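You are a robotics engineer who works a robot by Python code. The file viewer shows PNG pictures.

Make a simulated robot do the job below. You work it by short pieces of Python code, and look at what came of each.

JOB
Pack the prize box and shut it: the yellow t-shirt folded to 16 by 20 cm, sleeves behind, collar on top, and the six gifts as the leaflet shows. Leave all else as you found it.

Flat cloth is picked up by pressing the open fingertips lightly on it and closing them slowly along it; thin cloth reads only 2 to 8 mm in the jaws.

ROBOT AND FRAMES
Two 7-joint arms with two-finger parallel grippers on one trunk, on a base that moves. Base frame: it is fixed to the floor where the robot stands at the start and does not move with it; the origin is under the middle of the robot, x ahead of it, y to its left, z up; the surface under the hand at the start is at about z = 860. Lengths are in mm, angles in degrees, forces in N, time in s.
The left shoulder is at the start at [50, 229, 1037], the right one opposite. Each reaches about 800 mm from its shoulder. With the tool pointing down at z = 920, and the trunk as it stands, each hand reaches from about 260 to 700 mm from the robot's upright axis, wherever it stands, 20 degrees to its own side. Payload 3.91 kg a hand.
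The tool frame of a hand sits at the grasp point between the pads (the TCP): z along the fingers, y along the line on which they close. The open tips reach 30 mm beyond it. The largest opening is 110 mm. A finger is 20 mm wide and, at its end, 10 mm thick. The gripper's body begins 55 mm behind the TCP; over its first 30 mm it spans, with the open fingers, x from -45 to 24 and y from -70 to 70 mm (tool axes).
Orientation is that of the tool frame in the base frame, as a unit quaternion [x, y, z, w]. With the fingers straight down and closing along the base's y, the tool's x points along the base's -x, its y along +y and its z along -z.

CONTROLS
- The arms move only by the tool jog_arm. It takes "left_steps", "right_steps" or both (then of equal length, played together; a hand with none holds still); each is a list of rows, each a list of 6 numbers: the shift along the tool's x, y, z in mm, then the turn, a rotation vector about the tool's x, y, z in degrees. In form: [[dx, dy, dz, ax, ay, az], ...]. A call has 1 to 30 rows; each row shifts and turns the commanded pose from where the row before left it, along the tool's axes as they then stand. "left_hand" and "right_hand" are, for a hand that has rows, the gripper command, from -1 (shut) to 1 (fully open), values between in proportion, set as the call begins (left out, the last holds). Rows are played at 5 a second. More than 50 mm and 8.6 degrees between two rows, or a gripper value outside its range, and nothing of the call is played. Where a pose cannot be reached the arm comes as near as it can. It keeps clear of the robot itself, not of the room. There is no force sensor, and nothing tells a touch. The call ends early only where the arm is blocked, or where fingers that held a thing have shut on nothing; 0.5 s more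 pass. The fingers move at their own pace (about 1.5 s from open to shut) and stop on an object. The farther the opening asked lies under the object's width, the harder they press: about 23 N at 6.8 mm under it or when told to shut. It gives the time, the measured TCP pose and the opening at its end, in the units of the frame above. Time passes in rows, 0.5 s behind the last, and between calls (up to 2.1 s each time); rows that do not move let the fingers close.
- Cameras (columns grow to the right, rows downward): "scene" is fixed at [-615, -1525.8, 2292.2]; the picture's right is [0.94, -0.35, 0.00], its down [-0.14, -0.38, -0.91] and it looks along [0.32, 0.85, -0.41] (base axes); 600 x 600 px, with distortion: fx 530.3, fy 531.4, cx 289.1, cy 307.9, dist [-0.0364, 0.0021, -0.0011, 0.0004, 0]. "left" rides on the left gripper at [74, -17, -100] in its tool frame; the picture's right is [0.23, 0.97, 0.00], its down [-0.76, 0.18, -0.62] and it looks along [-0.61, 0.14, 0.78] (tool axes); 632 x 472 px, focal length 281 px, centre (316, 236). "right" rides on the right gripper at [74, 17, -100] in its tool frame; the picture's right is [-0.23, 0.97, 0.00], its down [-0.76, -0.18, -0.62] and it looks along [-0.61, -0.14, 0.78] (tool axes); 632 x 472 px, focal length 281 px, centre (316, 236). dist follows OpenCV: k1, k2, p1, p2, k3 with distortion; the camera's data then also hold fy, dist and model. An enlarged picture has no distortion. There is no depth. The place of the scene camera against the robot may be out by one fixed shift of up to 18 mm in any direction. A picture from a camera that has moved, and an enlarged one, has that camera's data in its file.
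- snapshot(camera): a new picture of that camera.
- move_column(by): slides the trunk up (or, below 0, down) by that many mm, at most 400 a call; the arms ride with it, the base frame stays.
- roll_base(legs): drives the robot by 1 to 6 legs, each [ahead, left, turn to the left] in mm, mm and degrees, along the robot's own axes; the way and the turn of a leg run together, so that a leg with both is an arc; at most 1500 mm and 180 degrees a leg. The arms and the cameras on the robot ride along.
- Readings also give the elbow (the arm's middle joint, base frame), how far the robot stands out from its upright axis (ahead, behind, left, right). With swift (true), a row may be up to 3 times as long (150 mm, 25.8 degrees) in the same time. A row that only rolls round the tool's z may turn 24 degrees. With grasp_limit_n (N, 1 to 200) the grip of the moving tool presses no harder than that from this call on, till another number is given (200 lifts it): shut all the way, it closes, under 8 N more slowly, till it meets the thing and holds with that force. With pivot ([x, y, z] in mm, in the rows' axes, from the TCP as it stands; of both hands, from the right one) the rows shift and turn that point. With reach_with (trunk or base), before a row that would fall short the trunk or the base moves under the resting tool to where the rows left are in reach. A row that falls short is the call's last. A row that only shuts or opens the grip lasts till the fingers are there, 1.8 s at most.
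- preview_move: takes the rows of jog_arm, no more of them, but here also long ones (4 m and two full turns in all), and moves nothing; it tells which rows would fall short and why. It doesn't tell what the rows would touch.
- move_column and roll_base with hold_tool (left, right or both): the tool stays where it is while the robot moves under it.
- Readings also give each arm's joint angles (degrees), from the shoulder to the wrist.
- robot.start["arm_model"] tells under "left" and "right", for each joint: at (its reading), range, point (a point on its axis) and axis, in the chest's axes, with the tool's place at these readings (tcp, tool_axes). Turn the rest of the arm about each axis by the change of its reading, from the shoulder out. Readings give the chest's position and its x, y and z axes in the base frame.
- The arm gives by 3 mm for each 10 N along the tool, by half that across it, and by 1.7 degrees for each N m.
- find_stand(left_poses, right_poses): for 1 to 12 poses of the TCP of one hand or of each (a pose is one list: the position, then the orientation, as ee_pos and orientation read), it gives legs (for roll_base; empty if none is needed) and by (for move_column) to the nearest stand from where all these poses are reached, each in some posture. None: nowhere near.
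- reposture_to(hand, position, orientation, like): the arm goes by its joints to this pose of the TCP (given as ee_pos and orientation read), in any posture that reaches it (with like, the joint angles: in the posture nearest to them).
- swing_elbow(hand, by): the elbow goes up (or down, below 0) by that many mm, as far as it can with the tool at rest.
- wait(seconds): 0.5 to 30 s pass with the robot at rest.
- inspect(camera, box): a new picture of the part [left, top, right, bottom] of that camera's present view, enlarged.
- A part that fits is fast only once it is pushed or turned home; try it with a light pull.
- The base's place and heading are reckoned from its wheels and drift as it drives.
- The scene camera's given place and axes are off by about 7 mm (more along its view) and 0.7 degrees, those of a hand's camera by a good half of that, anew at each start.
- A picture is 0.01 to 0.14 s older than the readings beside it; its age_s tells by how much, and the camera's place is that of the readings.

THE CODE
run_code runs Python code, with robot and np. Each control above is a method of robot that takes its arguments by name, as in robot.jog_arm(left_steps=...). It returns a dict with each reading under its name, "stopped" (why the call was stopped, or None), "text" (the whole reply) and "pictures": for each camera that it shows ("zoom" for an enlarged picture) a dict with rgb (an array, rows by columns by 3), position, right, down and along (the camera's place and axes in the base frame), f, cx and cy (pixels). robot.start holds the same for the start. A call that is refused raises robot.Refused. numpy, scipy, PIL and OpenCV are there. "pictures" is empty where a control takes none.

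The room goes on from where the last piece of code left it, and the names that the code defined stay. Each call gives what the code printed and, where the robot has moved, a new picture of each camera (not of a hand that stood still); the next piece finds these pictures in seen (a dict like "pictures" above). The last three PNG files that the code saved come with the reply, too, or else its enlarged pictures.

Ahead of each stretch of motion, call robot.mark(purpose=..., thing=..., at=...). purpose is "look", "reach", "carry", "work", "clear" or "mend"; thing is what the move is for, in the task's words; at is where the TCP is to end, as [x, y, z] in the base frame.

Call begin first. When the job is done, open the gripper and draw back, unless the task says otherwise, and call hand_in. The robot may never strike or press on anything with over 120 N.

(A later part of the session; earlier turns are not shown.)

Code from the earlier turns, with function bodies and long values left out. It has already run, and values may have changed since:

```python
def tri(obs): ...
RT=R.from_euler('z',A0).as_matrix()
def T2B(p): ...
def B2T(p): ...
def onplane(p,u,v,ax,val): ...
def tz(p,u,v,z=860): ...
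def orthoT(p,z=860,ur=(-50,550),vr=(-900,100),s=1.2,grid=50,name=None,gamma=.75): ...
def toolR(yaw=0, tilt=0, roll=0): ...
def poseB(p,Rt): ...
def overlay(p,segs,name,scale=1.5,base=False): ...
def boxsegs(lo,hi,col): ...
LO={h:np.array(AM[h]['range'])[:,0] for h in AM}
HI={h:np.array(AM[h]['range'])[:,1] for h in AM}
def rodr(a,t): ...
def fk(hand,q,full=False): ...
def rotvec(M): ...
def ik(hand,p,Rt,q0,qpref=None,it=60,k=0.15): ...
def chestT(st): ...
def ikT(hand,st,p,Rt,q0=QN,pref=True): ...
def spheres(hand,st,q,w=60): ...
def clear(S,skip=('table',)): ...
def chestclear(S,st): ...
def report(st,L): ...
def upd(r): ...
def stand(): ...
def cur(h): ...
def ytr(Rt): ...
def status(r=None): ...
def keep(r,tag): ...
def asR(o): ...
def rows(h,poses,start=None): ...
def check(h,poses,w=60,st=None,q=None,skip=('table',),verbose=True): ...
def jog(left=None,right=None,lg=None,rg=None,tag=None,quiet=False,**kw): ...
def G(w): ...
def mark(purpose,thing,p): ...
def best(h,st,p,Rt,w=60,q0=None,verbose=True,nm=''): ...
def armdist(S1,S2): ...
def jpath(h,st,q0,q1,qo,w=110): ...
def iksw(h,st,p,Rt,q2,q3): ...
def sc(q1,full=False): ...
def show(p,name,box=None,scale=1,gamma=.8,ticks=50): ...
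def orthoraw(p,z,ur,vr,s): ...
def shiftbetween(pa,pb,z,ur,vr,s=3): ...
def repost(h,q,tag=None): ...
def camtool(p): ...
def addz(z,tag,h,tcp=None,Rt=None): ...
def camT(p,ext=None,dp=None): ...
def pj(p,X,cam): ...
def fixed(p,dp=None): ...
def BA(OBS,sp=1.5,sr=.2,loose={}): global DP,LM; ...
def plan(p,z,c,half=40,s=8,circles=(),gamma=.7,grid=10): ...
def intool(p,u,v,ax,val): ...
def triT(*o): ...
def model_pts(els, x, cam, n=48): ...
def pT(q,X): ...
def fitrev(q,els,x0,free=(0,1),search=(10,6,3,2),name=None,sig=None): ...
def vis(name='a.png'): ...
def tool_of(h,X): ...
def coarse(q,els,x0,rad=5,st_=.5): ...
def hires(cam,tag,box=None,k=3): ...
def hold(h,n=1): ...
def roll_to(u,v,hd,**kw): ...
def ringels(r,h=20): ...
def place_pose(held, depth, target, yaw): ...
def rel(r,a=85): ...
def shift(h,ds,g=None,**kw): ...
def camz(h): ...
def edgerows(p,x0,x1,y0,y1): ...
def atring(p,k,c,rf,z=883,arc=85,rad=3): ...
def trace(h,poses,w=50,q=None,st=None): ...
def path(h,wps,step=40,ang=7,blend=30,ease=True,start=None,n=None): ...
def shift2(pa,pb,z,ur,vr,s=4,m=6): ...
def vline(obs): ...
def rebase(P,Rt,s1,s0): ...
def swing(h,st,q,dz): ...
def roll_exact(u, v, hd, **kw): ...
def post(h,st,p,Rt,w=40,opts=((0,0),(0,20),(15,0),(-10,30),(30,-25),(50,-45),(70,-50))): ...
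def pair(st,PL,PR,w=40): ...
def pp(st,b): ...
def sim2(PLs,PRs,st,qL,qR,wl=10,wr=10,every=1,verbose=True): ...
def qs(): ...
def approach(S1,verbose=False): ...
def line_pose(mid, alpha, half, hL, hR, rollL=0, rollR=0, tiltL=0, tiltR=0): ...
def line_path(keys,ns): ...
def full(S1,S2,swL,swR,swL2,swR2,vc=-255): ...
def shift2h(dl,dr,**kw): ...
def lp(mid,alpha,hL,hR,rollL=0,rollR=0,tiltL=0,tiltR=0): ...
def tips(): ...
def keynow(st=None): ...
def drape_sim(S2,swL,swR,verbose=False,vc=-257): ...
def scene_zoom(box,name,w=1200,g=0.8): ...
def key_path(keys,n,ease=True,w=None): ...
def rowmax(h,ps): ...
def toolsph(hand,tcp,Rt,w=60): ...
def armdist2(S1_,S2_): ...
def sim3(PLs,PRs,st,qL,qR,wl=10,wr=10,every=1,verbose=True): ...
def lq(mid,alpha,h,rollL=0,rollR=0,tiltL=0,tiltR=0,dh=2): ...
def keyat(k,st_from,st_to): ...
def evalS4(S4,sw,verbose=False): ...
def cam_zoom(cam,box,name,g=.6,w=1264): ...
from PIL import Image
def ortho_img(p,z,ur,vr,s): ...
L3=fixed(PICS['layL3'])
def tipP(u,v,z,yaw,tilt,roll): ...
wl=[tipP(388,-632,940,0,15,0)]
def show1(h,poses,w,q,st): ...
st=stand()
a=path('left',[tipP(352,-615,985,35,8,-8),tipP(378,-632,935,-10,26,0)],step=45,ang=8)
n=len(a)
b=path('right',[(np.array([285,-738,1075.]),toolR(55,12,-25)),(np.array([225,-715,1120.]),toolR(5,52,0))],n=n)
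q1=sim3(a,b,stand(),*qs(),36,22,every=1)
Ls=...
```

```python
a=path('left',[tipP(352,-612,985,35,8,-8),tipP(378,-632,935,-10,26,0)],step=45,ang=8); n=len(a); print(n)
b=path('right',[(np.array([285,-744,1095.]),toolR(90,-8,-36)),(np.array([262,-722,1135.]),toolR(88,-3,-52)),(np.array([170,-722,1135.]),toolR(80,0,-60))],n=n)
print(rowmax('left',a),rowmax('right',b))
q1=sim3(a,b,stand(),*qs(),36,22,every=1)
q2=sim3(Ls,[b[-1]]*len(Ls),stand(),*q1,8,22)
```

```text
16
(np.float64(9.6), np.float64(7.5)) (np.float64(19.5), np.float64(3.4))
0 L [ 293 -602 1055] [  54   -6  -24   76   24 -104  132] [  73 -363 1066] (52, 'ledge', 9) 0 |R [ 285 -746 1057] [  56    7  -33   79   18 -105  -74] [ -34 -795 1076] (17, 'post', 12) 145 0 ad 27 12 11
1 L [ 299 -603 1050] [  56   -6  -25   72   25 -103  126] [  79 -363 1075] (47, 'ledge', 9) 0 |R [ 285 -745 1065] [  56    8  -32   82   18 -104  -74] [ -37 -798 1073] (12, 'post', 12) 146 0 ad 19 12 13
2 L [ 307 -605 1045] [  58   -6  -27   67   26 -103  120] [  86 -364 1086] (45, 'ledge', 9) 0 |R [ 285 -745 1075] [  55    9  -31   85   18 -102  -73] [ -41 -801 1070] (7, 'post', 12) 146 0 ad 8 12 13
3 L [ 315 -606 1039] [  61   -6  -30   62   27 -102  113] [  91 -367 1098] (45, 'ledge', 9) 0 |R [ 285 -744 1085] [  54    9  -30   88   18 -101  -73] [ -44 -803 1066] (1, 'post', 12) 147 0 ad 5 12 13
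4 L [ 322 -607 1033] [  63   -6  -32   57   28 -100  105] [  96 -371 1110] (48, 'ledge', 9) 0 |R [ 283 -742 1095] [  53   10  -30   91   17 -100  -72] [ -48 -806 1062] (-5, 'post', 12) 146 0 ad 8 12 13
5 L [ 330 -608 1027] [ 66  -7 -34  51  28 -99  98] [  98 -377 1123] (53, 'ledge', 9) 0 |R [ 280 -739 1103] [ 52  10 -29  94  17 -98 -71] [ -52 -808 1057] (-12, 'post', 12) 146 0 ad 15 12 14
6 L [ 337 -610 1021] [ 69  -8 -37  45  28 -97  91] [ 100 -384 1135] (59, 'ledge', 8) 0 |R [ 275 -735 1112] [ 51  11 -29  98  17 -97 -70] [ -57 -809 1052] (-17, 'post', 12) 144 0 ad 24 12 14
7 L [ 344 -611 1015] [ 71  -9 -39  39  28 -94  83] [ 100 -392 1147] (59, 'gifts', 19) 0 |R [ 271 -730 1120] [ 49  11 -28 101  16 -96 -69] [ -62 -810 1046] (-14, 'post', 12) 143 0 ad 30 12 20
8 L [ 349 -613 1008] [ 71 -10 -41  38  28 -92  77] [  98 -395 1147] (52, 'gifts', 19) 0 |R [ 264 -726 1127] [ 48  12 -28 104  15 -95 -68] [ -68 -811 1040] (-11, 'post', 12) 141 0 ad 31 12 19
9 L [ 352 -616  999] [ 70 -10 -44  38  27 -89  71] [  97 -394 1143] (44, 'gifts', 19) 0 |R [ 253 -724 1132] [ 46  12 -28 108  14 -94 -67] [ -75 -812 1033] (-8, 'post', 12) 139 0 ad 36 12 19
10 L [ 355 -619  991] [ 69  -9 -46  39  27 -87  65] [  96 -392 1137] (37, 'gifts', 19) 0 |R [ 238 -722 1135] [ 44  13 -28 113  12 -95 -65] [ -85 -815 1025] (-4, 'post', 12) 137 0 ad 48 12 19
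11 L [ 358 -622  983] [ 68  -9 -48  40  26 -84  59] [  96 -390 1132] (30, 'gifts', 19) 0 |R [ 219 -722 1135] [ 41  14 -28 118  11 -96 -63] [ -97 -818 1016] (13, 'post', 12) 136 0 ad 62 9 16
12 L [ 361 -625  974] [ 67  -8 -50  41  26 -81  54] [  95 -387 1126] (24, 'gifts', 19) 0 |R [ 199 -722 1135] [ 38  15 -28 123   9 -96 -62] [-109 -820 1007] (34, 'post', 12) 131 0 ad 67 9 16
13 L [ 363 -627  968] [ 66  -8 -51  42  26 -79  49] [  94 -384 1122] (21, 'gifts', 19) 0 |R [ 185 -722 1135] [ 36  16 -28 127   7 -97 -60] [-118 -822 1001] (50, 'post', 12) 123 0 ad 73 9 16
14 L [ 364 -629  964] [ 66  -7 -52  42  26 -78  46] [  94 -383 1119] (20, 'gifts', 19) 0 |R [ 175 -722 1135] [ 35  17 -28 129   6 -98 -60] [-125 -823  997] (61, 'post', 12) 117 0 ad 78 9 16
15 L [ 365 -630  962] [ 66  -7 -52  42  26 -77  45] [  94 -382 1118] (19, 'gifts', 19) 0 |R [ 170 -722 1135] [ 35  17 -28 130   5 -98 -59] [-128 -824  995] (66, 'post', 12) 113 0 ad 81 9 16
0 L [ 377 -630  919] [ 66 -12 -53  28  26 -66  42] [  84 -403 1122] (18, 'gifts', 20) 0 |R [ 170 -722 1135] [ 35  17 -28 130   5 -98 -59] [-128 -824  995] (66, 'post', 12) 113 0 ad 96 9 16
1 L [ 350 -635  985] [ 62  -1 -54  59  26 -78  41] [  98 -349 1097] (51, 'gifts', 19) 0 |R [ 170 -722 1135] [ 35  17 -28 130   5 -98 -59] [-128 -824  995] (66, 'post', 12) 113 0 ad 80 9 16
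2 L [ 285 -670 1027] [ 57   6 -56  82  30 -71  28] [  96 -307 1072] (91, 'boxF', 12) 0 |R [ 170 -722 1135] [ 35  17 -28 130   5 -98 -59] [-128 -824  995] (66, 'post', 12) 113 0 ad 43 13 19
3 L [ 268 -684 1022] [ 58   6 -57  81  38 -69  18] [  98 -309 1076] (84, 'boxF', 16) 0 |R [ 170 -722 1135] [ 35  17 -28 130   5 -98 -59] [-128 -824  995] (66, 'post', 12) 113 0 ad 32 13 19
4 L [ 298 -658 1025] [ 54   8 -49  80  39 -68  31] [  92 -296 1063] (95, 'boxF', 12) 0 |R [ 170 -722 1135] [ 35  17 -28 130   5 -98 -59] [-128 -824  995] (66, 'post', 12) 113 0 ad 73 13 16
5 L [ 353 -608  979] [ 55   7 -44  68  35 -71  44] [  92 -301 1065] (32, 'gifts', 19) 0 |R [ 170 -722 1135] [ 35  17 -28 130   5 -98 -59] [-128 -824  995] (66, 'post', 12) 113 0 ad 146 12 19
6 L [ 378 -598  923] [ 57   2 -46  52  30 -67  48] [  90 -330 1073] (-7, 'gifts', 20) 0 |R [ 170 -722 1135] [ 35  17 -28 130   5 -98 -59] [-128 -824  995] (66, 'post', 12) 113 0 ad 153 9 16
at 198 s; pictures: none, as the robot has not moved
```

```python
a=path('left',[tipP(352,-610,985,35,8,-8),tipP(378,-632,935,-10,26,0)],step=45,ang=8); n=len(a); print(n)
b=path('right',[(np.array([283,-750,1095.]),toolR(90,-14,-36)),(np.array([255,-742,1130.]),toolR(90,-19,-50)),(np.array([165,-742,1130.]),toolR(85,-15,-58))],n=n)
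print(rowmax('left',a),rowmax('right',b))
q1=sim3(a,b,stand(),*qs(),36,22,every=1)
q2=sim3(Ls,[b[-1]]*len(Ls),stand(),*q1,8,22)
```

```text
16
(np.float64(9.6), np.float64(7.5)) (np.float64(18.6), np.float64(3.3))
0 L [ 293 -602 1055] [  54   -6  -24   76   24 -104  132] [  73 -363 1066] (52, 'ledge', 9) 0 |R [ 285 -747 1056] [  57    7  -33   79   17 -105  -74] [ -34 -795 1076] (16, 'post', 12) 145 0 ad 26 12 11
1 L [ 299 -603 1050] [  56   -6  -25   72   25 -104  126] [  79 -363 1075] (47, 'ledge', 9) 0 |R [ 285 -747 1064] [  56    8  -33   82   17 -104  -73] [ -37 -798 1074] (11, 'post', 12) 146 0 ad 19 12 13
2 L [ 307 -604 1045] [  58   -6  -27   67   26 -103  120] [  86 -364 1086] (44, 'ledge', 9) 0 |R [ 284 -748 1074] [  55    9  -33   85   15 -103  -72] [ -40 -801 1071] (5, 'post', 12) 147 0 ad 8 12 13
3 L [ 315 -605 1039] [  61   -6  -30   62   27 -102  113] [  91 -366 1098] (44, 'ledge', 9) 0 |R [ 283 -749 1084] [  55    9  -33   87   14 -102  -71] [ -43 -804 1069] (-2, 'post', 12) 148 0 ad 4 12 13
4 L [ 322 -606 1033] [  63   -6  -32   57   28 -100  105] [  96 -370 1110] (47, 'ledge', 9) 0 |R [ 281 -749 1093] [  54   10  -33   90   13 -102  -70] [ -46 -807 1066] (-8, 'post', 12) 149 0 ad 6 12 13
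5 L [ 330 -607 1027] [ 66  -7 -34  51  28 -99  98] [  99 -375 1122] (52, 'ledge', 9) 0 |R [ 277 -748 1102] [  53   11  -33   94   11 -101  -69] [ -50 -810 1062] (-12, 'post', 12) 149 0 ad 13 12 14
6 L [ 337 -608 1021] [ 68  -8 -37  46  28 -97  91] [ 100 -383 1134] (59, 'ledge', 8) 0 |R [ 271 -747 1110] [  52   12  -34   97    9 -101  -67] [ -54 -812 1058] (-9, 'post', 12) 149 0 ad 22 12 14
7 L [ 344 -609 1015] [ 70  -9 -39  40  28 -94  83] [ 100 -390 1145] (58, 'gifts', 19) 0 |R [ 265 -745 1117] [  51   12  -34  100    7 -101  -66] [ -58 -815 1055] (-4, 'post', 12) 149 0 ad 34 12 14
8 L [ 349 -612 1008] [ 71 -10 -41  38  28 -92  77] [  99 -393 1146] (51, 'gifts', 19) 0 |R [ 257 -743 1124] [  50   13  -35  104    5 -101  -64] [ -63 -817 1050] (-1, 'post', 12) 149 0 ad 46 9 13
9 L [ 352 -615  999] [ 70  -9 -44  39  27 -90  71] [  98 -392 1141] (44, 'gifts', 19) 0 |R [ 245 -743 1128] [  49   14  -35  108    4 -101  -63] [ -70 -821 1044] (2, 'post', 12) 149 0 ad 49 9 13
10 L [ 355 -618  991] [ 69  -9 -46  40  27 -87  65] [  97 -391 1136] (37, 'gifts', 19) 0 |R [ 230 -742 1130] [  47   15  -35  112    2 -102  -61] [ -79 -825 1037] (12, 'post', 12) 149 0 ad 58 9 13
11 L [ 358 -622  983] [ 68  -9 -48  40  27 -84  59] [  96 -389 1131] (30, 'gifts', 19) 0 |R [ 211 -742 1130] [  44   17  -35  117    1 -103  -60] [ -90 -830 1029] (28, 'post', 12) 144 0 ad 71 9 13
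12 L [ 361 -625  974] [ 67  -8 -50  41  26 -81  54] [  95 -386 1126] (24, 'gifts', 19) 0 |R [ 193 -742 1130] [  42   18  -35  122    0 -104  -59] [-102 -834 1021] (46, 'post', 12) 135 0 ad 86 9 13
13 L [ 363 -627  968] [ 66  -8 -51  42  26 -79  49] [  94 -384 1122] (21, 'gifts', 19) 0 |R [ 179 -742 1130] [  40   19  -35  126    0 -104  -58] [-110 -837 1016] (51, 'post', 19) 126 0 ad 97 9 16
14 L [ 364 -629  964] [ 66  -7 -52  42  26 -78  46] [  94 -383 1119] (20, 'gifts', 19) 0 |R [ 170 -742 1130] [  39   20  -34  128   -1 -105  -57] [-116 -839 1013] (51, 'post', 16) 120 0 ad 101 9 16
15 L [ 365 -630  962] [ 66  -7 -53  42  26 -77  45] [  94 -382 1118] (19, 'gifts', 19) 0 |R [ 165 -742 1130] [  38   20  -34  129   -1 -105  -57] [-119 -840 1011] (50, 'post', 16) 117 0 ad 103 9 16
0 L [ 377 -630  919] [ 66 -12 -53  28  26 -66  42] [  85 -403 1122] (18, 'gifts', 20) 0 |R [ 165 -742 1130] [  38   20  -34  129   -1 -105  -57] [-119 -840 1011] (50, 'post', 16) 117 0 ad 115 9 16
1 L [ 350 -635  985] [ 62  -1 -54  59  26 -78  41] [  98 -348 1097] (51, 'gifts', 19) 0 |R [ 165 -742 1130] [  38   20  -34  129   -1 -105  -57] [-119 -840 1011] (50, 'post', 16) 117 0 ad 94 9 13
2 L [ 285 -670 1027] [ 57   6 -56  82  30 -71  28] [  96 -307 1072] (91, 'boxF', 12) 0 |R [ 165 -742 1130] [  38   20  -34  129   -1 -105  -57] [-119 -840 1011] (50, 'post', 16) 117 0 ad 66 13 19
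3 L [ 268 -684 1022] [ 58   6 -57  81  38 -69  18] [  98 -309 1076] (84, 'boxF', 16) 0 |R [ 165 -742 1130] [  38   20  -34  129   -1 -105  -57] [-119 -840 1011] (50, 'post', 16) 117 0 ad 55 13 19
4 L [ 298 -658 1025] [ 54   8 -49  80  39 -68  31] [  92 -296 1063] (95, 'boxF', 12) 0 |R [ 165 -742 1130] [  38   20  -34  129   -1 -105  -57] [-119 -840 1011] (50, 'post', 16) 117 0 ad 93 13 16
5 L [ 353 -608  979] [ 55   7 -44  68  35 -71  44] [  92 -301 1065] (32, 'gifts', 19) 0 |R [ 165 -742 1130] [  38   20  -34  129   -1 -105  -57] [-119 -840 1011] (50, 'post', 16) 117 0 ad 159 9 13
6 L [ 378 -598  923] [ 57   2 -46  52  30 -67  48] [  90 -330 1073] (-7, 'gifts', 20) 0 |R [ 165 -742 1130] [  38   20  -34  129   -1 -105  -57] [-119 -840 1011] (50, 'post', 16) 117 0 ad 174 9 16
at 198 s; pictures: none, as the robot has not moved
```

```python
a=path('left',[tipP(330,-592,1005,55,-3,-10),tipP(358,-606,975,20,13,-5),tipP(378,-632,935,-10,26,0)],step=45,ang=8); n=len(a); print(n)
b=path('right',[(np.array([290,-728,1095.]),toolR(90,-14,-30)),(np.array([255,-722,1130.]),toolR(90,-16,-48)),(np.array([165,-730,1130.]),toolR(85,-13,-58))],n=n-3)
b=[cur('right')]*3+b
print(rowmax('left',a),rowmax('right',b))
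q1=sim3(a,b,stand(),*qs(),36,22,every=1)
q2=sim3(Ls,[b[-1]]*len(Ls),stand(),*q1,8,22)
```

```text
16
(np.float64(11.8), np.float64(7.6)) (np.float64(22.4), np.float64(3.9))
0 L [ 294 -600 1055] [  54   -6  -23   76   24 -104  132] [  74 -362 1066] (49, 'ledge', 9) 0 |R [ 285 -746 1052] [  57    7  -33   78   18 -105  -74] [ -32 -793 1077] (19, 'post', 7) 145 0 ad 24 12 9
1 L [ 300 -598 1051] [  56   -6  -25   72   26 -104  126] [  81 -361 1075] (41, 'ledge', 9) 0 |R [ 285 -746 1052] [  57    7  -33   78   18 -105  -74] [ -32 -793 1077] (19, 'post', 7) 145 0 ad 25 12 11
2 L [ 308 -595 1046] [  59   -5  -26   67   27 -104  119] [  88 -360 1087] (34, 'ledge', 9) 0 |R [ 285 -746 1052] [  57    7  -33   78   18 -105  -74] [ -32 -793 1077] (19, 'post', 7) 145 0 ad 23 12 13
3 L [ 316 -592 1041] [  61   -5  -28   62   29 -104  111] [  95 -361 1100] (29, 'ledge', 9) 0 |R [ 286 -742 1062] [  57    7  -33   79   17 -105  -73] [ -31 -792 1079] (18, 'post', 12) 145 0 ad 11 12 13
4 L [ 323 -589 1036] [  64   -5  -31   56   30 -103  104] [ 100 -363 1113] (28, 'ledge', 9) 0 |R [ 287 -736 1077] [  58    6  -34   81   16 -105  -72] [ -30 -791 1080] (17, 'post', 12) 145 0 ad 2 12 13
5 L [ 330 -590 1031] [  66   -5  -33   52   30 -102   97] [ 102 -367 1122] (33, 'ledge', 9) 0 |R [ 286 -730 1092] [  57    7  -34   85   14 -105  -70] [ -31 -791 1079] (14, 'post', 12) 145 0 ad 3 12 14
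6 L [ 335 -594 1024] [  67   -6  -36   49   30 -100   90] [ 103 -372 1129] (43, 'ledge', 9) 0 |R [ 281 -727 1104] [  56    7  -35   89   12 -105  -69] [ -35 -794 1075] (11, 'post', 12) 144 0 ad 8 12 14
7 L [ 340 -598 1018] [ 69  -7 -38  46  29 -98  83] [ 103 -377 1135] (54, 'ledge', 9) 0 |R [ 274 -725 1111] [  55    8  -35   94   11 -104  -67] [ -41 -798 1067] (10, 'post', 12) 144 0 ad 20 12 14
8 L [ 345 -601 1012] [ 70  -8 -41  43  29 -95  76] [ 102 -383 1140] (56, 'gifts', 19) 0 |R [ 266 -724 1119] [  53   10  -35   99    9 -103  -65] [ -48 -803 1061] (13, 'post', 12) 144 0 ad 33 9 13
9 L [ 350 -605 1005] [ 70  -8 -43  40  29 -93  70] [ 101 -387 1143] (50, 'gifts', 19) 0 |R [ 256 -723 1125] [  51   11  -35  103    7 -103  -64] [ -55 -807 1053] (14, 'post', 12) 144 0 ad 35 9 13
10 L [ 353 -610  996] [ 70  -9 -45  40  28 -89  64] [  99 -389 1140] (42, 'gifts', 19) 0 |R [ 241 -724 1129] [  49   12  -35  109    5 -103  -62] [ -66 -813 1044] (15, 'post', 12) 144 0 ad 43 9 13
11 L [ 357 -616  987] [ 69  -8 -48  41  27 -86  59] [  98 -387 1133] (33, 'gifts', 19) 0 |R [ 221 -725 1130] [  46   14  -35  115    4 -103  -60] [ -79 -820 1034] (25, 'post', 12) 144 0 ad 58 9 13
12 L [ 360 -621  977] [ 67  -8 -50  41  27 -83  53] [  96 -385 1127] (25, 'gifts', 19) 0 |R [ 198 -727 1130] [  43   16  -35  121    2 -104  -59] [ -93 -826 1024] (44, 'post', 12) 135 0 ad 77 9 13
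13 L [ 363 -626  969] [ 67  -8 -51  42  26 -80  49] [  95 -384 1122] (21, 'gifts', 19) 0 |R [ 182 -729 1130] [  41   18  -35  125    1 -104  -58] [-105 -831 1017] (60, 'post', 12) 125 0 ad 84 9 16
14 L [ 364 -628  964] [ 66  -7 -52  42  26 -78  46] [  94 -382 1119] (19, 'gifts', 19) 0 |R [ 171 -730 1130] [  39   19  -35  128    0 -105  -57] [-113 -834 1012] (64, 'post', 16) 117 0 ad 90 9 16
15 L [ 365 -630  962] [ 66  -7 -53  42  26 -77  45] [  94 -382 1118] (19, 'gifts', 19) 0 |R [ 165 -730 1130] [  39   19  -35  129   -1 -105  -56] [-117 -836 1010] (63, 'post', 16) 113 0 ad 93 9 16
0 L [ 377 -630  919] [ 66 -12 -53  28  26 -66  42] [  85 -403 1122] (18, 'gifts', 20) 0 |R [ 165 -730 1130] [  39   19  -35  129   -1 -105  -56] [-117 -836 1010] (63, 'post', 16) 113 0 ad 106 9 16
1 L [ 350 -635  985] [ 62  -1 -54  59  26 -78  41] [  98 -348 1098] (51, 'gifts', 19) 0 |R [ 165 -730 1130] [  39   19  -35  129   -1 -105  -56] [-117 -836 1010] (63, 'post', 16) 113 0 ad 89 9 13
2 L [ 285 -670 1027] [ 57   6 -56  82  30 -71  28] [  96 -307 1073] (91, 'boxF', 12) 0 |R [ 165 -730 1130] [  39   19  -35  129   -1 -105  -56] [-117 -836 1010] (63, 'post', 16) 113 0 ad 55 13 16
3 L [ 268 -684 1022] [ 58   6 -57  81  39 -69  19] [  98 -308 1077] (84, 'boxF', 16) 0 |R [ 165 -730 1130] [  39   19  -35  129   -1 -105  -56] [-117 -836 1010] (63, 'post', 16) 113 0 ad 44 13 19
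4 L [ 298 -658 1025] [ 55   8 -49  80  39 -68  31] [  92 -296 1063] (95, 'boxF', 12) 0 |R [ 165 -730 1130] [  39   19  -35  129   -1 -105  -56] [-117 -836 1010] (63, 'post', 16) 113 0 ad 83 13 16
5 L [ 353 -608  979] [ 55   7 -45  68  35 -71  44] [  92 -300 1065] (32, 'gifts', 19) 0 |R [ 165 -730 1130] [  39   19  -35  129   -1 -105  -56] [-117 -836 1010] (63, 'post', 16) 113 0 ad 153 9 13
6 L [ 378 -598  923] [ 57   2 -46  52  30 -67  48] [  91 -330 1073] (-7, 'gifts', 20) 0 |R [ 165 -730 1130] [  39   19  -35  129   -1 -105  -56] [-117 -836 1010] (63, 'post', 16) 113 0 ad 163 9 16
at 198 s; pictures: none, as the robot has not moved
```

```python
a=path('left',[tipP(330,-590,1005,55,-3,-10),tipP(358,-606,975,20,13,-5),tipP(378,-632,938,-10,26,0)],step=45,ang=8,n=17)
b=path('right',[(np.array([290,-728,1095.]),toolR(90,-14,-30)),(np.array([255,-722,1130.]),toolR(90,-16,-48)),(np.array([165,-730,1130.]),toolR(85,-13,-58))],n=11)
b=[cur('right')]*6+b
q1=sim3(a,b,stand(),*qs(),36,22,every=2)
mark('mend','yellow t-shirt: left shoulder fold',[377,-630,919])
r=jog(left=a,right=b,lg=G(36))
qL=fixed(hires('left','mL0')); qR=fixed(hires('right','mR0'))
show(qL,'a.png',scale=0.9,gamma=0.7); show(qR,'b.png',scale=0.7,gamma=0.7)
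```

```text
0 L [ 293 -600 1056] [  54   -6  -23   76   24 -104  132] [  74 -362 1066] (50, 'ledge', 9) 0 |R [ 285 -746 1052] [  57    7  -33   78   18 -105  -74] [ -32 -793 1077] (19, 'post', 7) 145 0 ad 24 12 9
2 L [ 307 -594 1047] [  58   -5  -26   68   27 -104  120] [  87 -360 1085] (34, 'ledge', 9) 0 |R [ 285 -746 1052] [  57    7  -33   78   18 -105  -74] [ -32 -793 1077] (19, 'post', 7) 145 0 ad 25 12 13
4 L [ 321 -588 1038] [  63   -4  -30   58   29 -104  106] [  99 -361 1108] (26, 'ledge', 9) 0 |R [ 285 -746 1052] [  57    7  -33   78   18 -105  -74] [ -32 -793 1077] (19, 'post', 7) 145 0 ad 18 12 13
6 L [ 333 -591 1027] [  67   -5  -35   51   30 -101   93] [ 103 -369 1125] (38, 'ledge', 9) 0 |R [ 287 -741 1064] [  57    7  -33   79   17 -105  -73] [ -31 -792 1079] (18, 'post', 12) 145 0 ad 7 12 14
8 L [ 342 -598 1015] [ 69  -7 -39  44  29 -97  80] [ 103 -379 1137] (57, 'ledge', 8) 0 |R [ 284 -728 1099] [  57    7  -34   87   13 -105  -69] [ -32 -792 1077] (12, 'post', 12) 144 0 ad 12 12 14
10 L [ 351 -607 1003] [ 70  -9 -44  40  28 -92  68] [ 100 -388 1143] (48, 'gifts', 19) 0 |R [ 266 -724 1119] [  53   10  -35   98    9 -103  -65] [ -47 -803 1061] (13, 'post', 12) 144 0 ad 23 9 13
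12 L [ 357 -617  986] [ 68  -8 -48  41  27 -86  58] [  98 -387 1133] (33, 'gifts', 19) 0 |R [ 233 -724 1130] [  48   13  -35  111    5 -103  -61] [ -71 -816 1040] (18, 'post', 12) 144 0 ad 46 9 13
14 L [ 363 -626  971] [ 67  -8 -51  42  26 -80  49] [  95 -383 1123] (23, 'gifts', 19) 0 |R [ 186 -728 1130] [  41   17  -35  124    1 -104  -58] [-102 -830 1018] (56, 'post', 12) 127 0 ad 82 9 16
16 L [ 365 -630  965] [ 66  -7 -53  42  26 -77  45] [  95 -381 1119] (21, 'gifts', 19) 0 |R [ 165 -730 1130] [  39   19  -35  129   -1 -105  -56] [-117 -836 1010] (63, 'post', 16) 114 0 ad 93 9 16
left [ 364.9 -629.5  964.2] ytr [-9.7 26.2  0.5] w 36.1 q [ 66  -7 -53  42  26 -77  45] elbow [  94. -383. 1119.]
right [ 164.8 -728.9 1130.1] ytr [ 85.6 -13.8 -58. ] w 22.3 q [  38   18  -35  129   -1 -105  -57] elbow [-116. -832. 1008.]
stand [-273.4 -463.3  -15.  1231.8] t 201.8
at 202 s; pictures: scene, right, left, a.png, b.png
```

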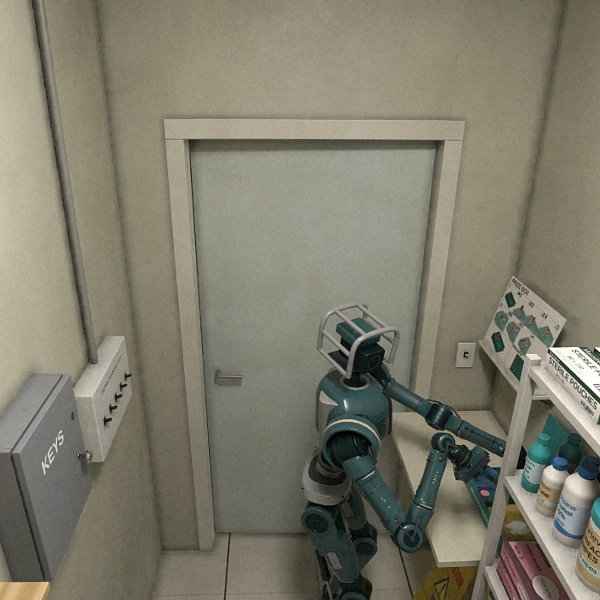

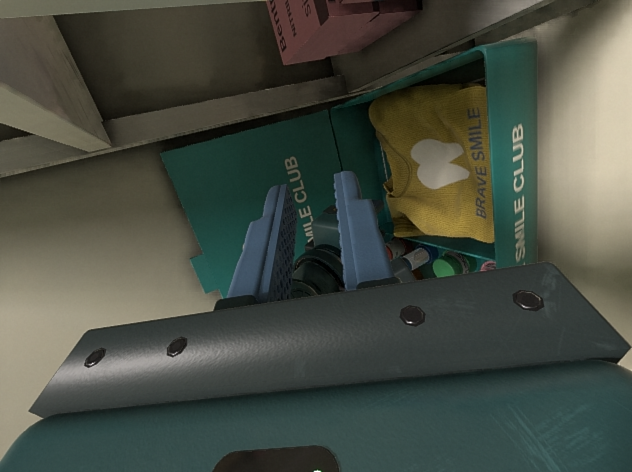

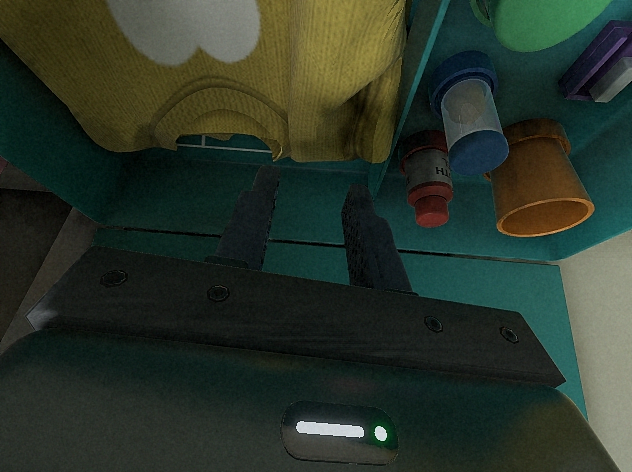

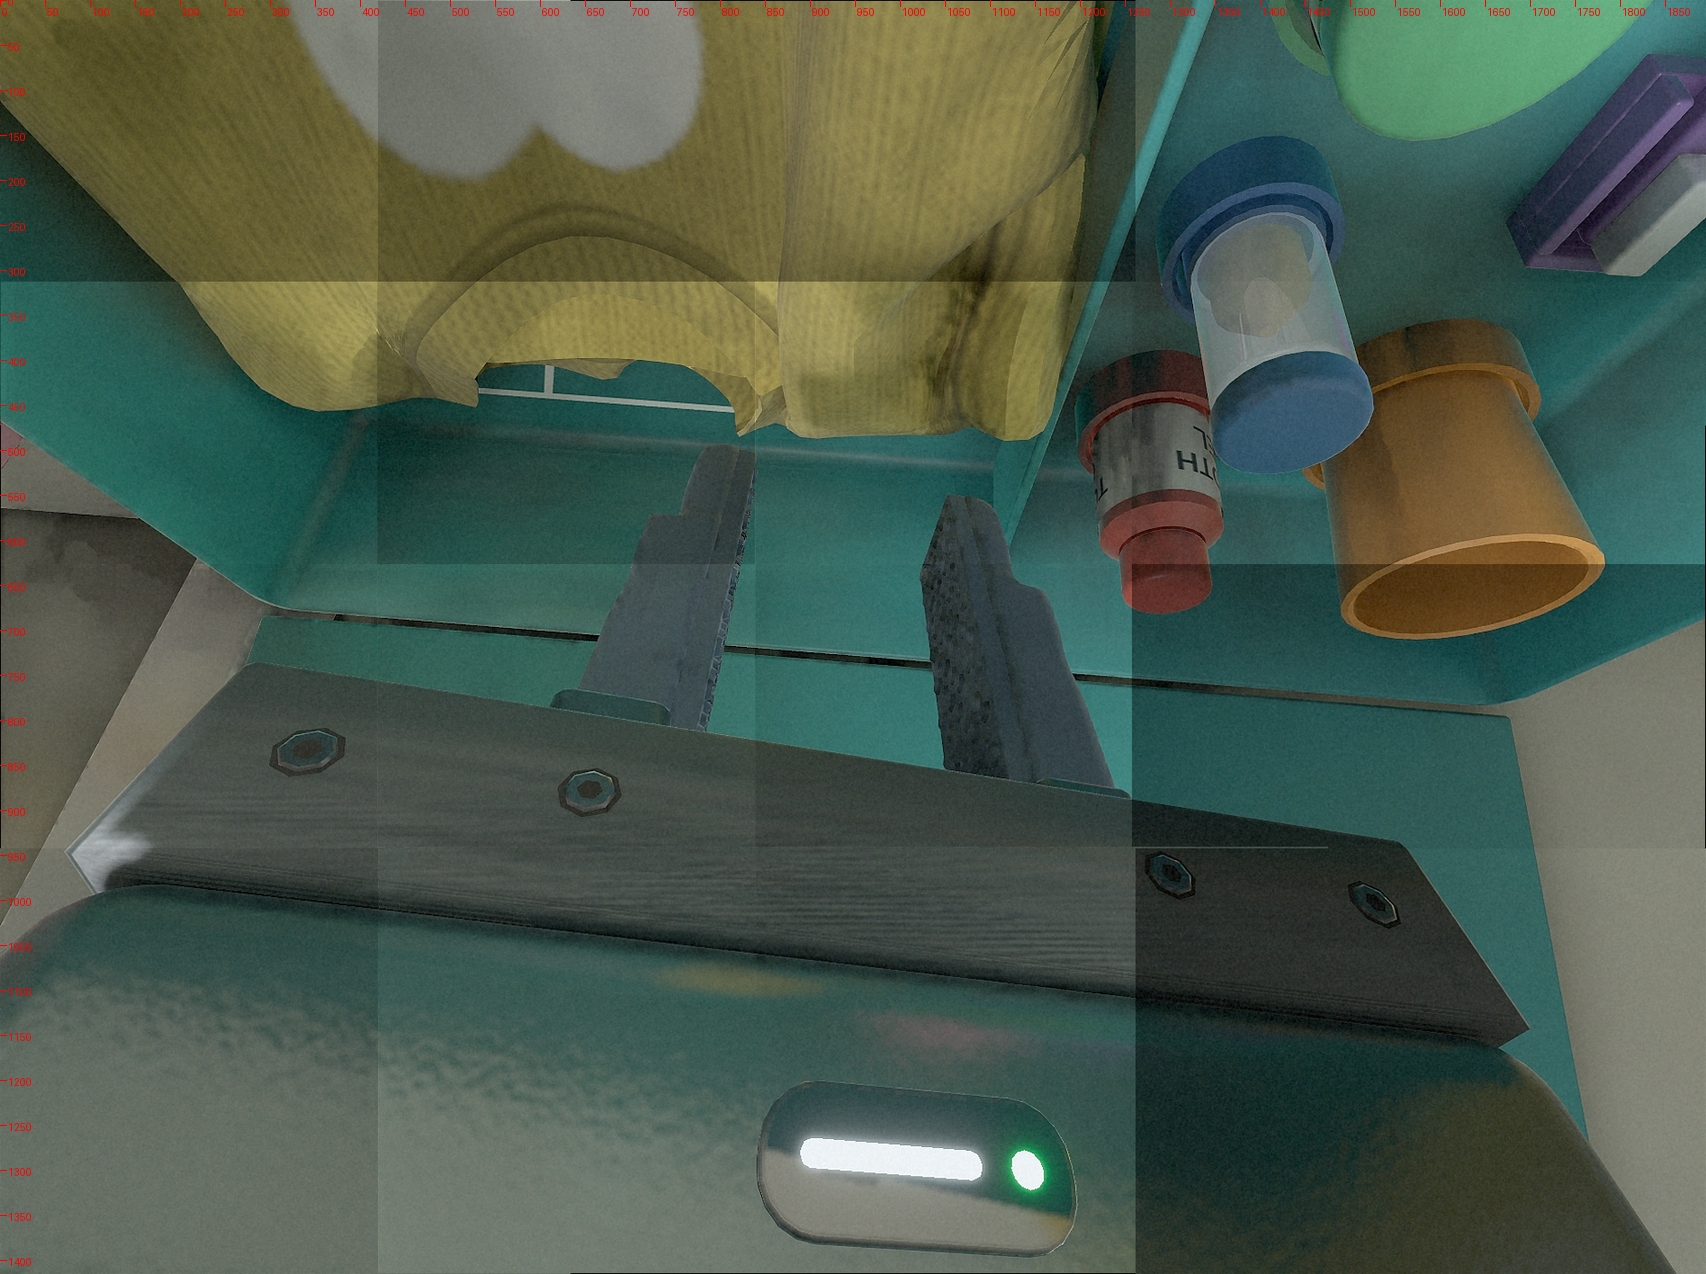

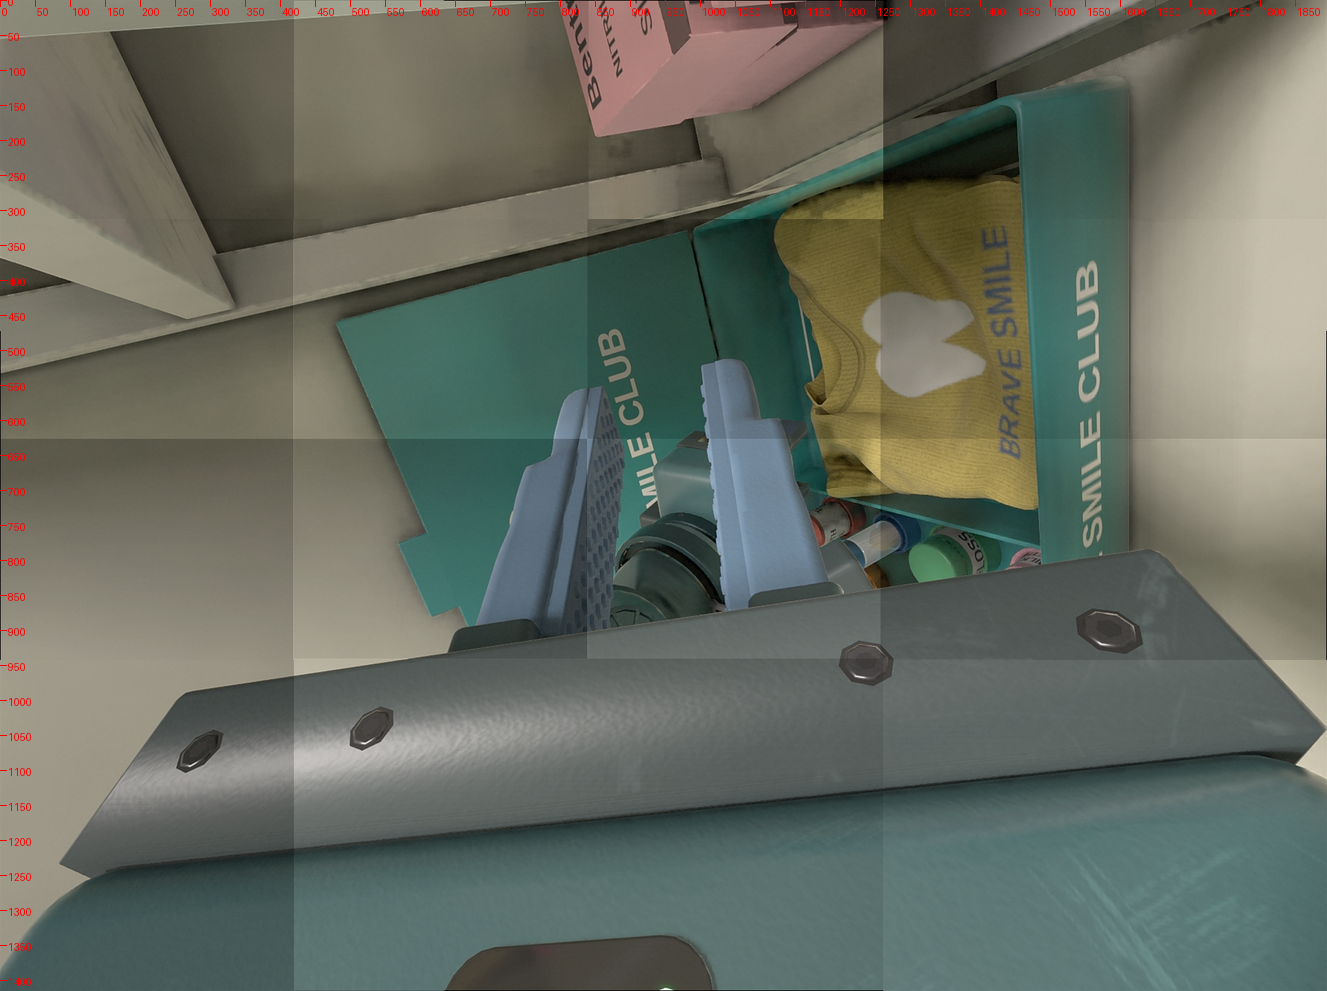

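```python
M0=qL; N0=qR
print(B2T(M0['position']).round())
show(M0,'a.png',box=(700,100,1300,560),scale=2.4,gamma=0.6,ticks=20)
def ortho_arr(p,z,U,V):
    X=np.stack([U,V,np.full_like(U,z)],-1).reshape(-1,3)
    o=T2B([0,0,0]); Xb=X@RT.T+o
    d=Xb-np.array(p['position']); zc=d@np.array(p['along']); x=d@np.array(p['right'])/zc*p['f']+p['cx']; y=d@np.array(p['down'])/zc*p['f']+p['cy']
    import cv2
    return cv2.remap(p['rgb'],x.reshape(U.shape).astype('f4'),y.reshape(U.shape).astype('f4'),cv2.INTER_LINEAR)
U,V=np.meshgrid(np.arange(440,300,-.25),np.arange(-570,-720,-.25),indexing='ij')
rows_=[]
for z in (890,900,910):
    rows_.append(np.hstack([ortho_arr(p,z,U,V) for p in (M0,L3,N0)]))
im=np.vstack(rows_); im=(255*(im/255.)**0.65).astype('u1').copy()
im[::80]=255;  
for j in range(3): im[:,j*600+40:(j+1)*600:80]=255
Image.fromarray(im).save('b.png')
```

```text
[ 253. -627. 1022.]
at 202 s; pictures: a.png, b.png
```

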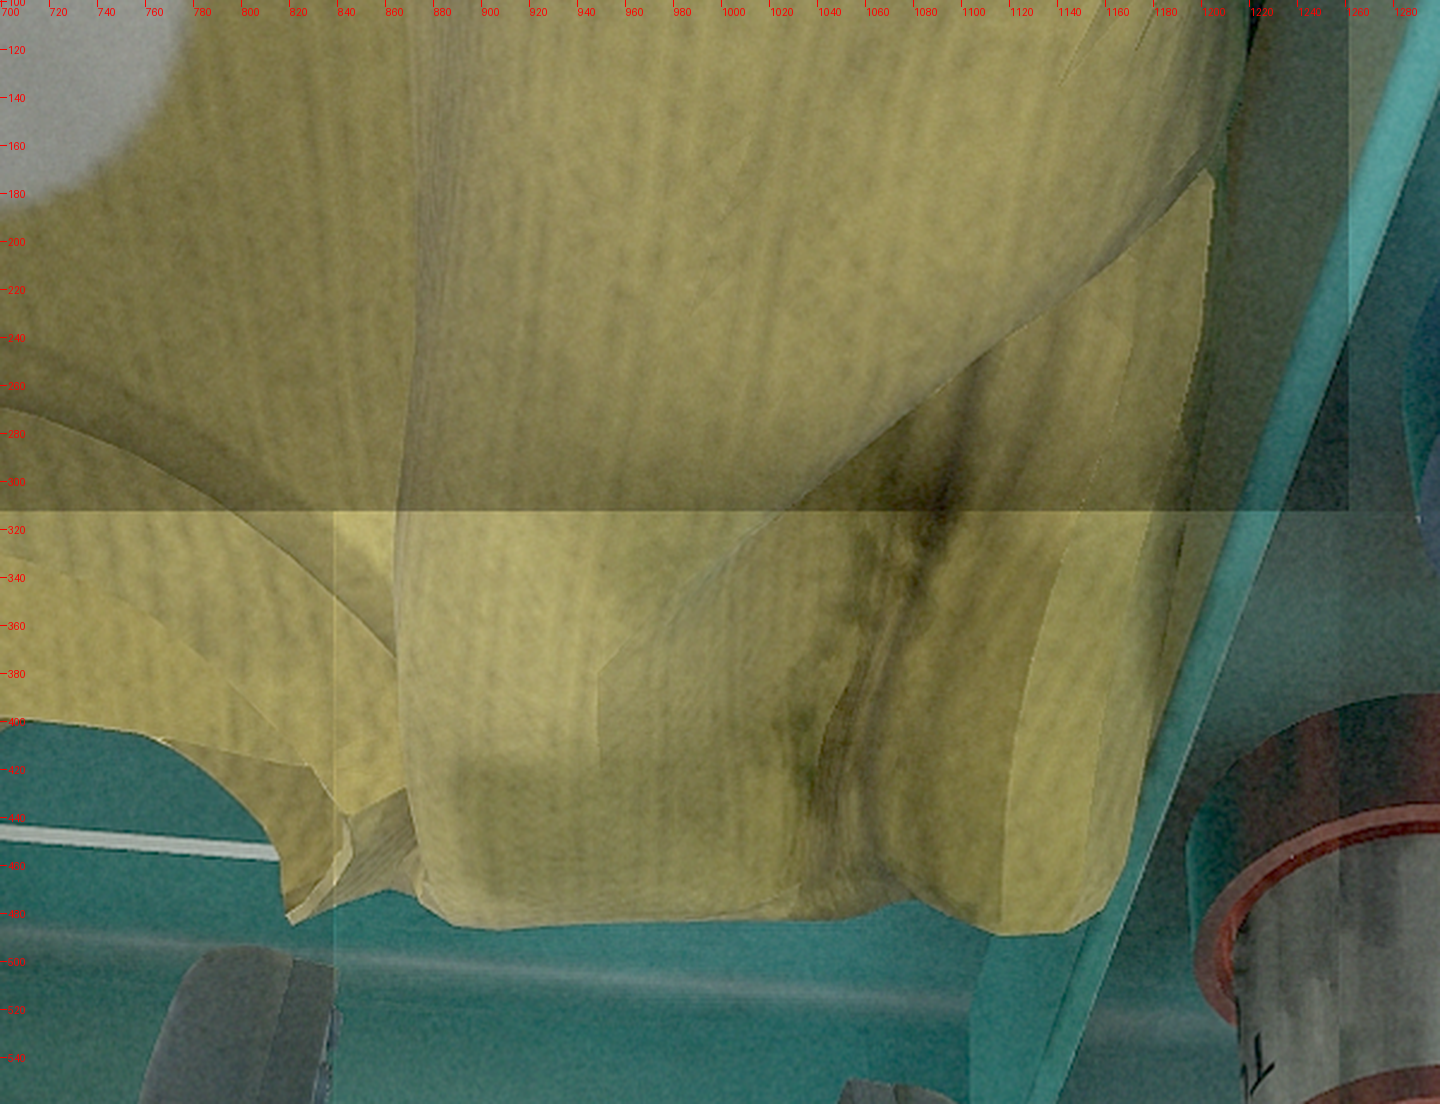

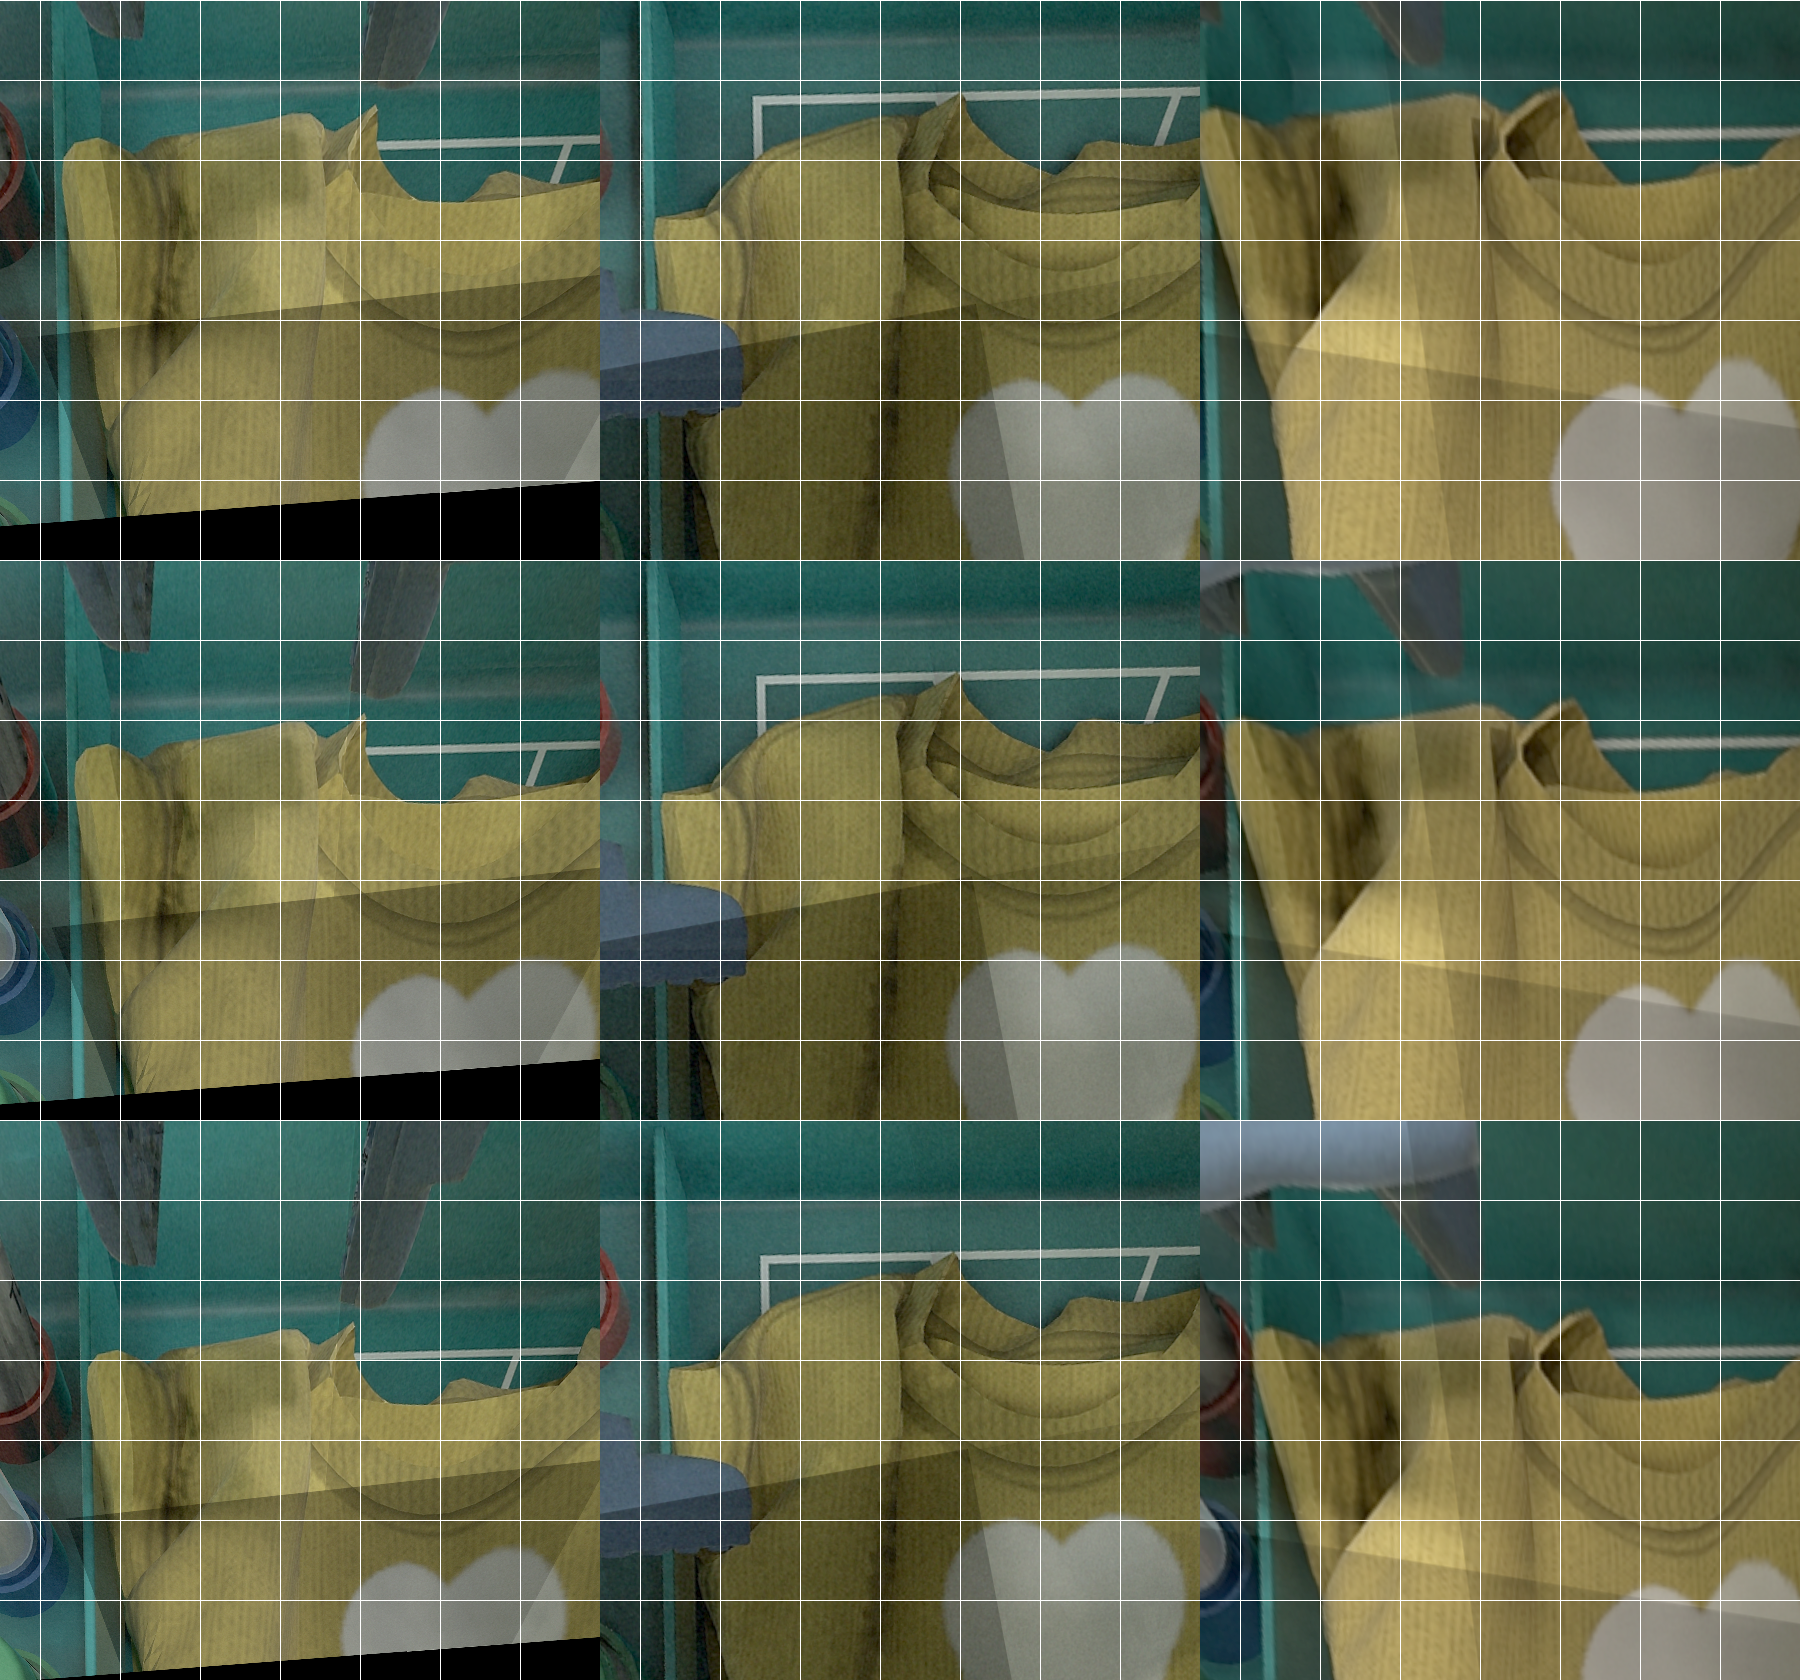

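```python
a=path('left',[tipP(390,-641,905,-8,27,0),tipP(396,-642,883,-8,27,0)],step=16,blend=8); print(len(a))
show1('left',a[-1:],30,qs()[0],stand())
r=jog(left=a,lg=G(31))
qL=fixed(hires('left','mL1',box=(150,60,480,300)))
show(qL,'a.png',scale=1.4,gamma=0.65)
```

```text
6
  l [ 396 -642  883] [-8 27  0] [ 72 -20 -52   8  26 -56  40] [  69 -444 1154] (17, 'gifts', 20) 110 2
left [ 380.6 -639.5  913.5] ytr [-8.2 27.1 -0.2] w 31.1 q [ 74 -22 -53   2  29 -54  39] elbow [  64. -453. 1165.]
right [ 165.2 -728.7 1130.1] ytr [ 85.5 -13.7 -58. ] w 22.3 q [  38   18  -35  129   -1 -105  -57] elbow [-115. -832. 1008.]
stand [-273.3 -463.2  -15.  1231.8] t 203.2
clock: 203.2
left_ee_pos: [675.5, -505.8, 913.5]
left_orientation: [0.226, 0.946, -0.056, 0.228]
left_gripper_width: 31.1
left_joint angles: [73.9, -22.2, -52.6, 2.3, 29.0, -54.3, 38.8]
left_elbow: [435.0, -228.0, 1164.9]
left hand out of reach, approached as far as the arm can: row 6 (row 6: joint 2, 4 at its end (1 is at the shoulder); short by 5.0 mm and 0.0 degrees)
right_ee_pos: [442.8, -521.2, 1130.1]
right_orientation: [-0.43, 0.757, -0.459, 0.178]
right_gripper_width: 22.3
right_joint angles: [38.4, 18.3, -35.0, 129.1, -1.4, -105.1, -57.1]
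right_elbow: [144.0, -529.1, 1008.0]
left joints allow a turn about the tool's z of: [210.0, -130.0]
trunk travel left (down, up): [-452.0, 51.0]
robot x, y, heading: [108.3, -128.0, -34.0]
stands out: [700.0, 300.0, 300.0, 380.0]
chest position: [112.6, -129.1, 1231.8]
chest axes: [[0.8318, -0.5551, 0.0], [0.5551, 0.8318, -0.0001], [0.0001, 0.0001, 1.0]]
at 203 s; pictures: scene, left, a.png
```

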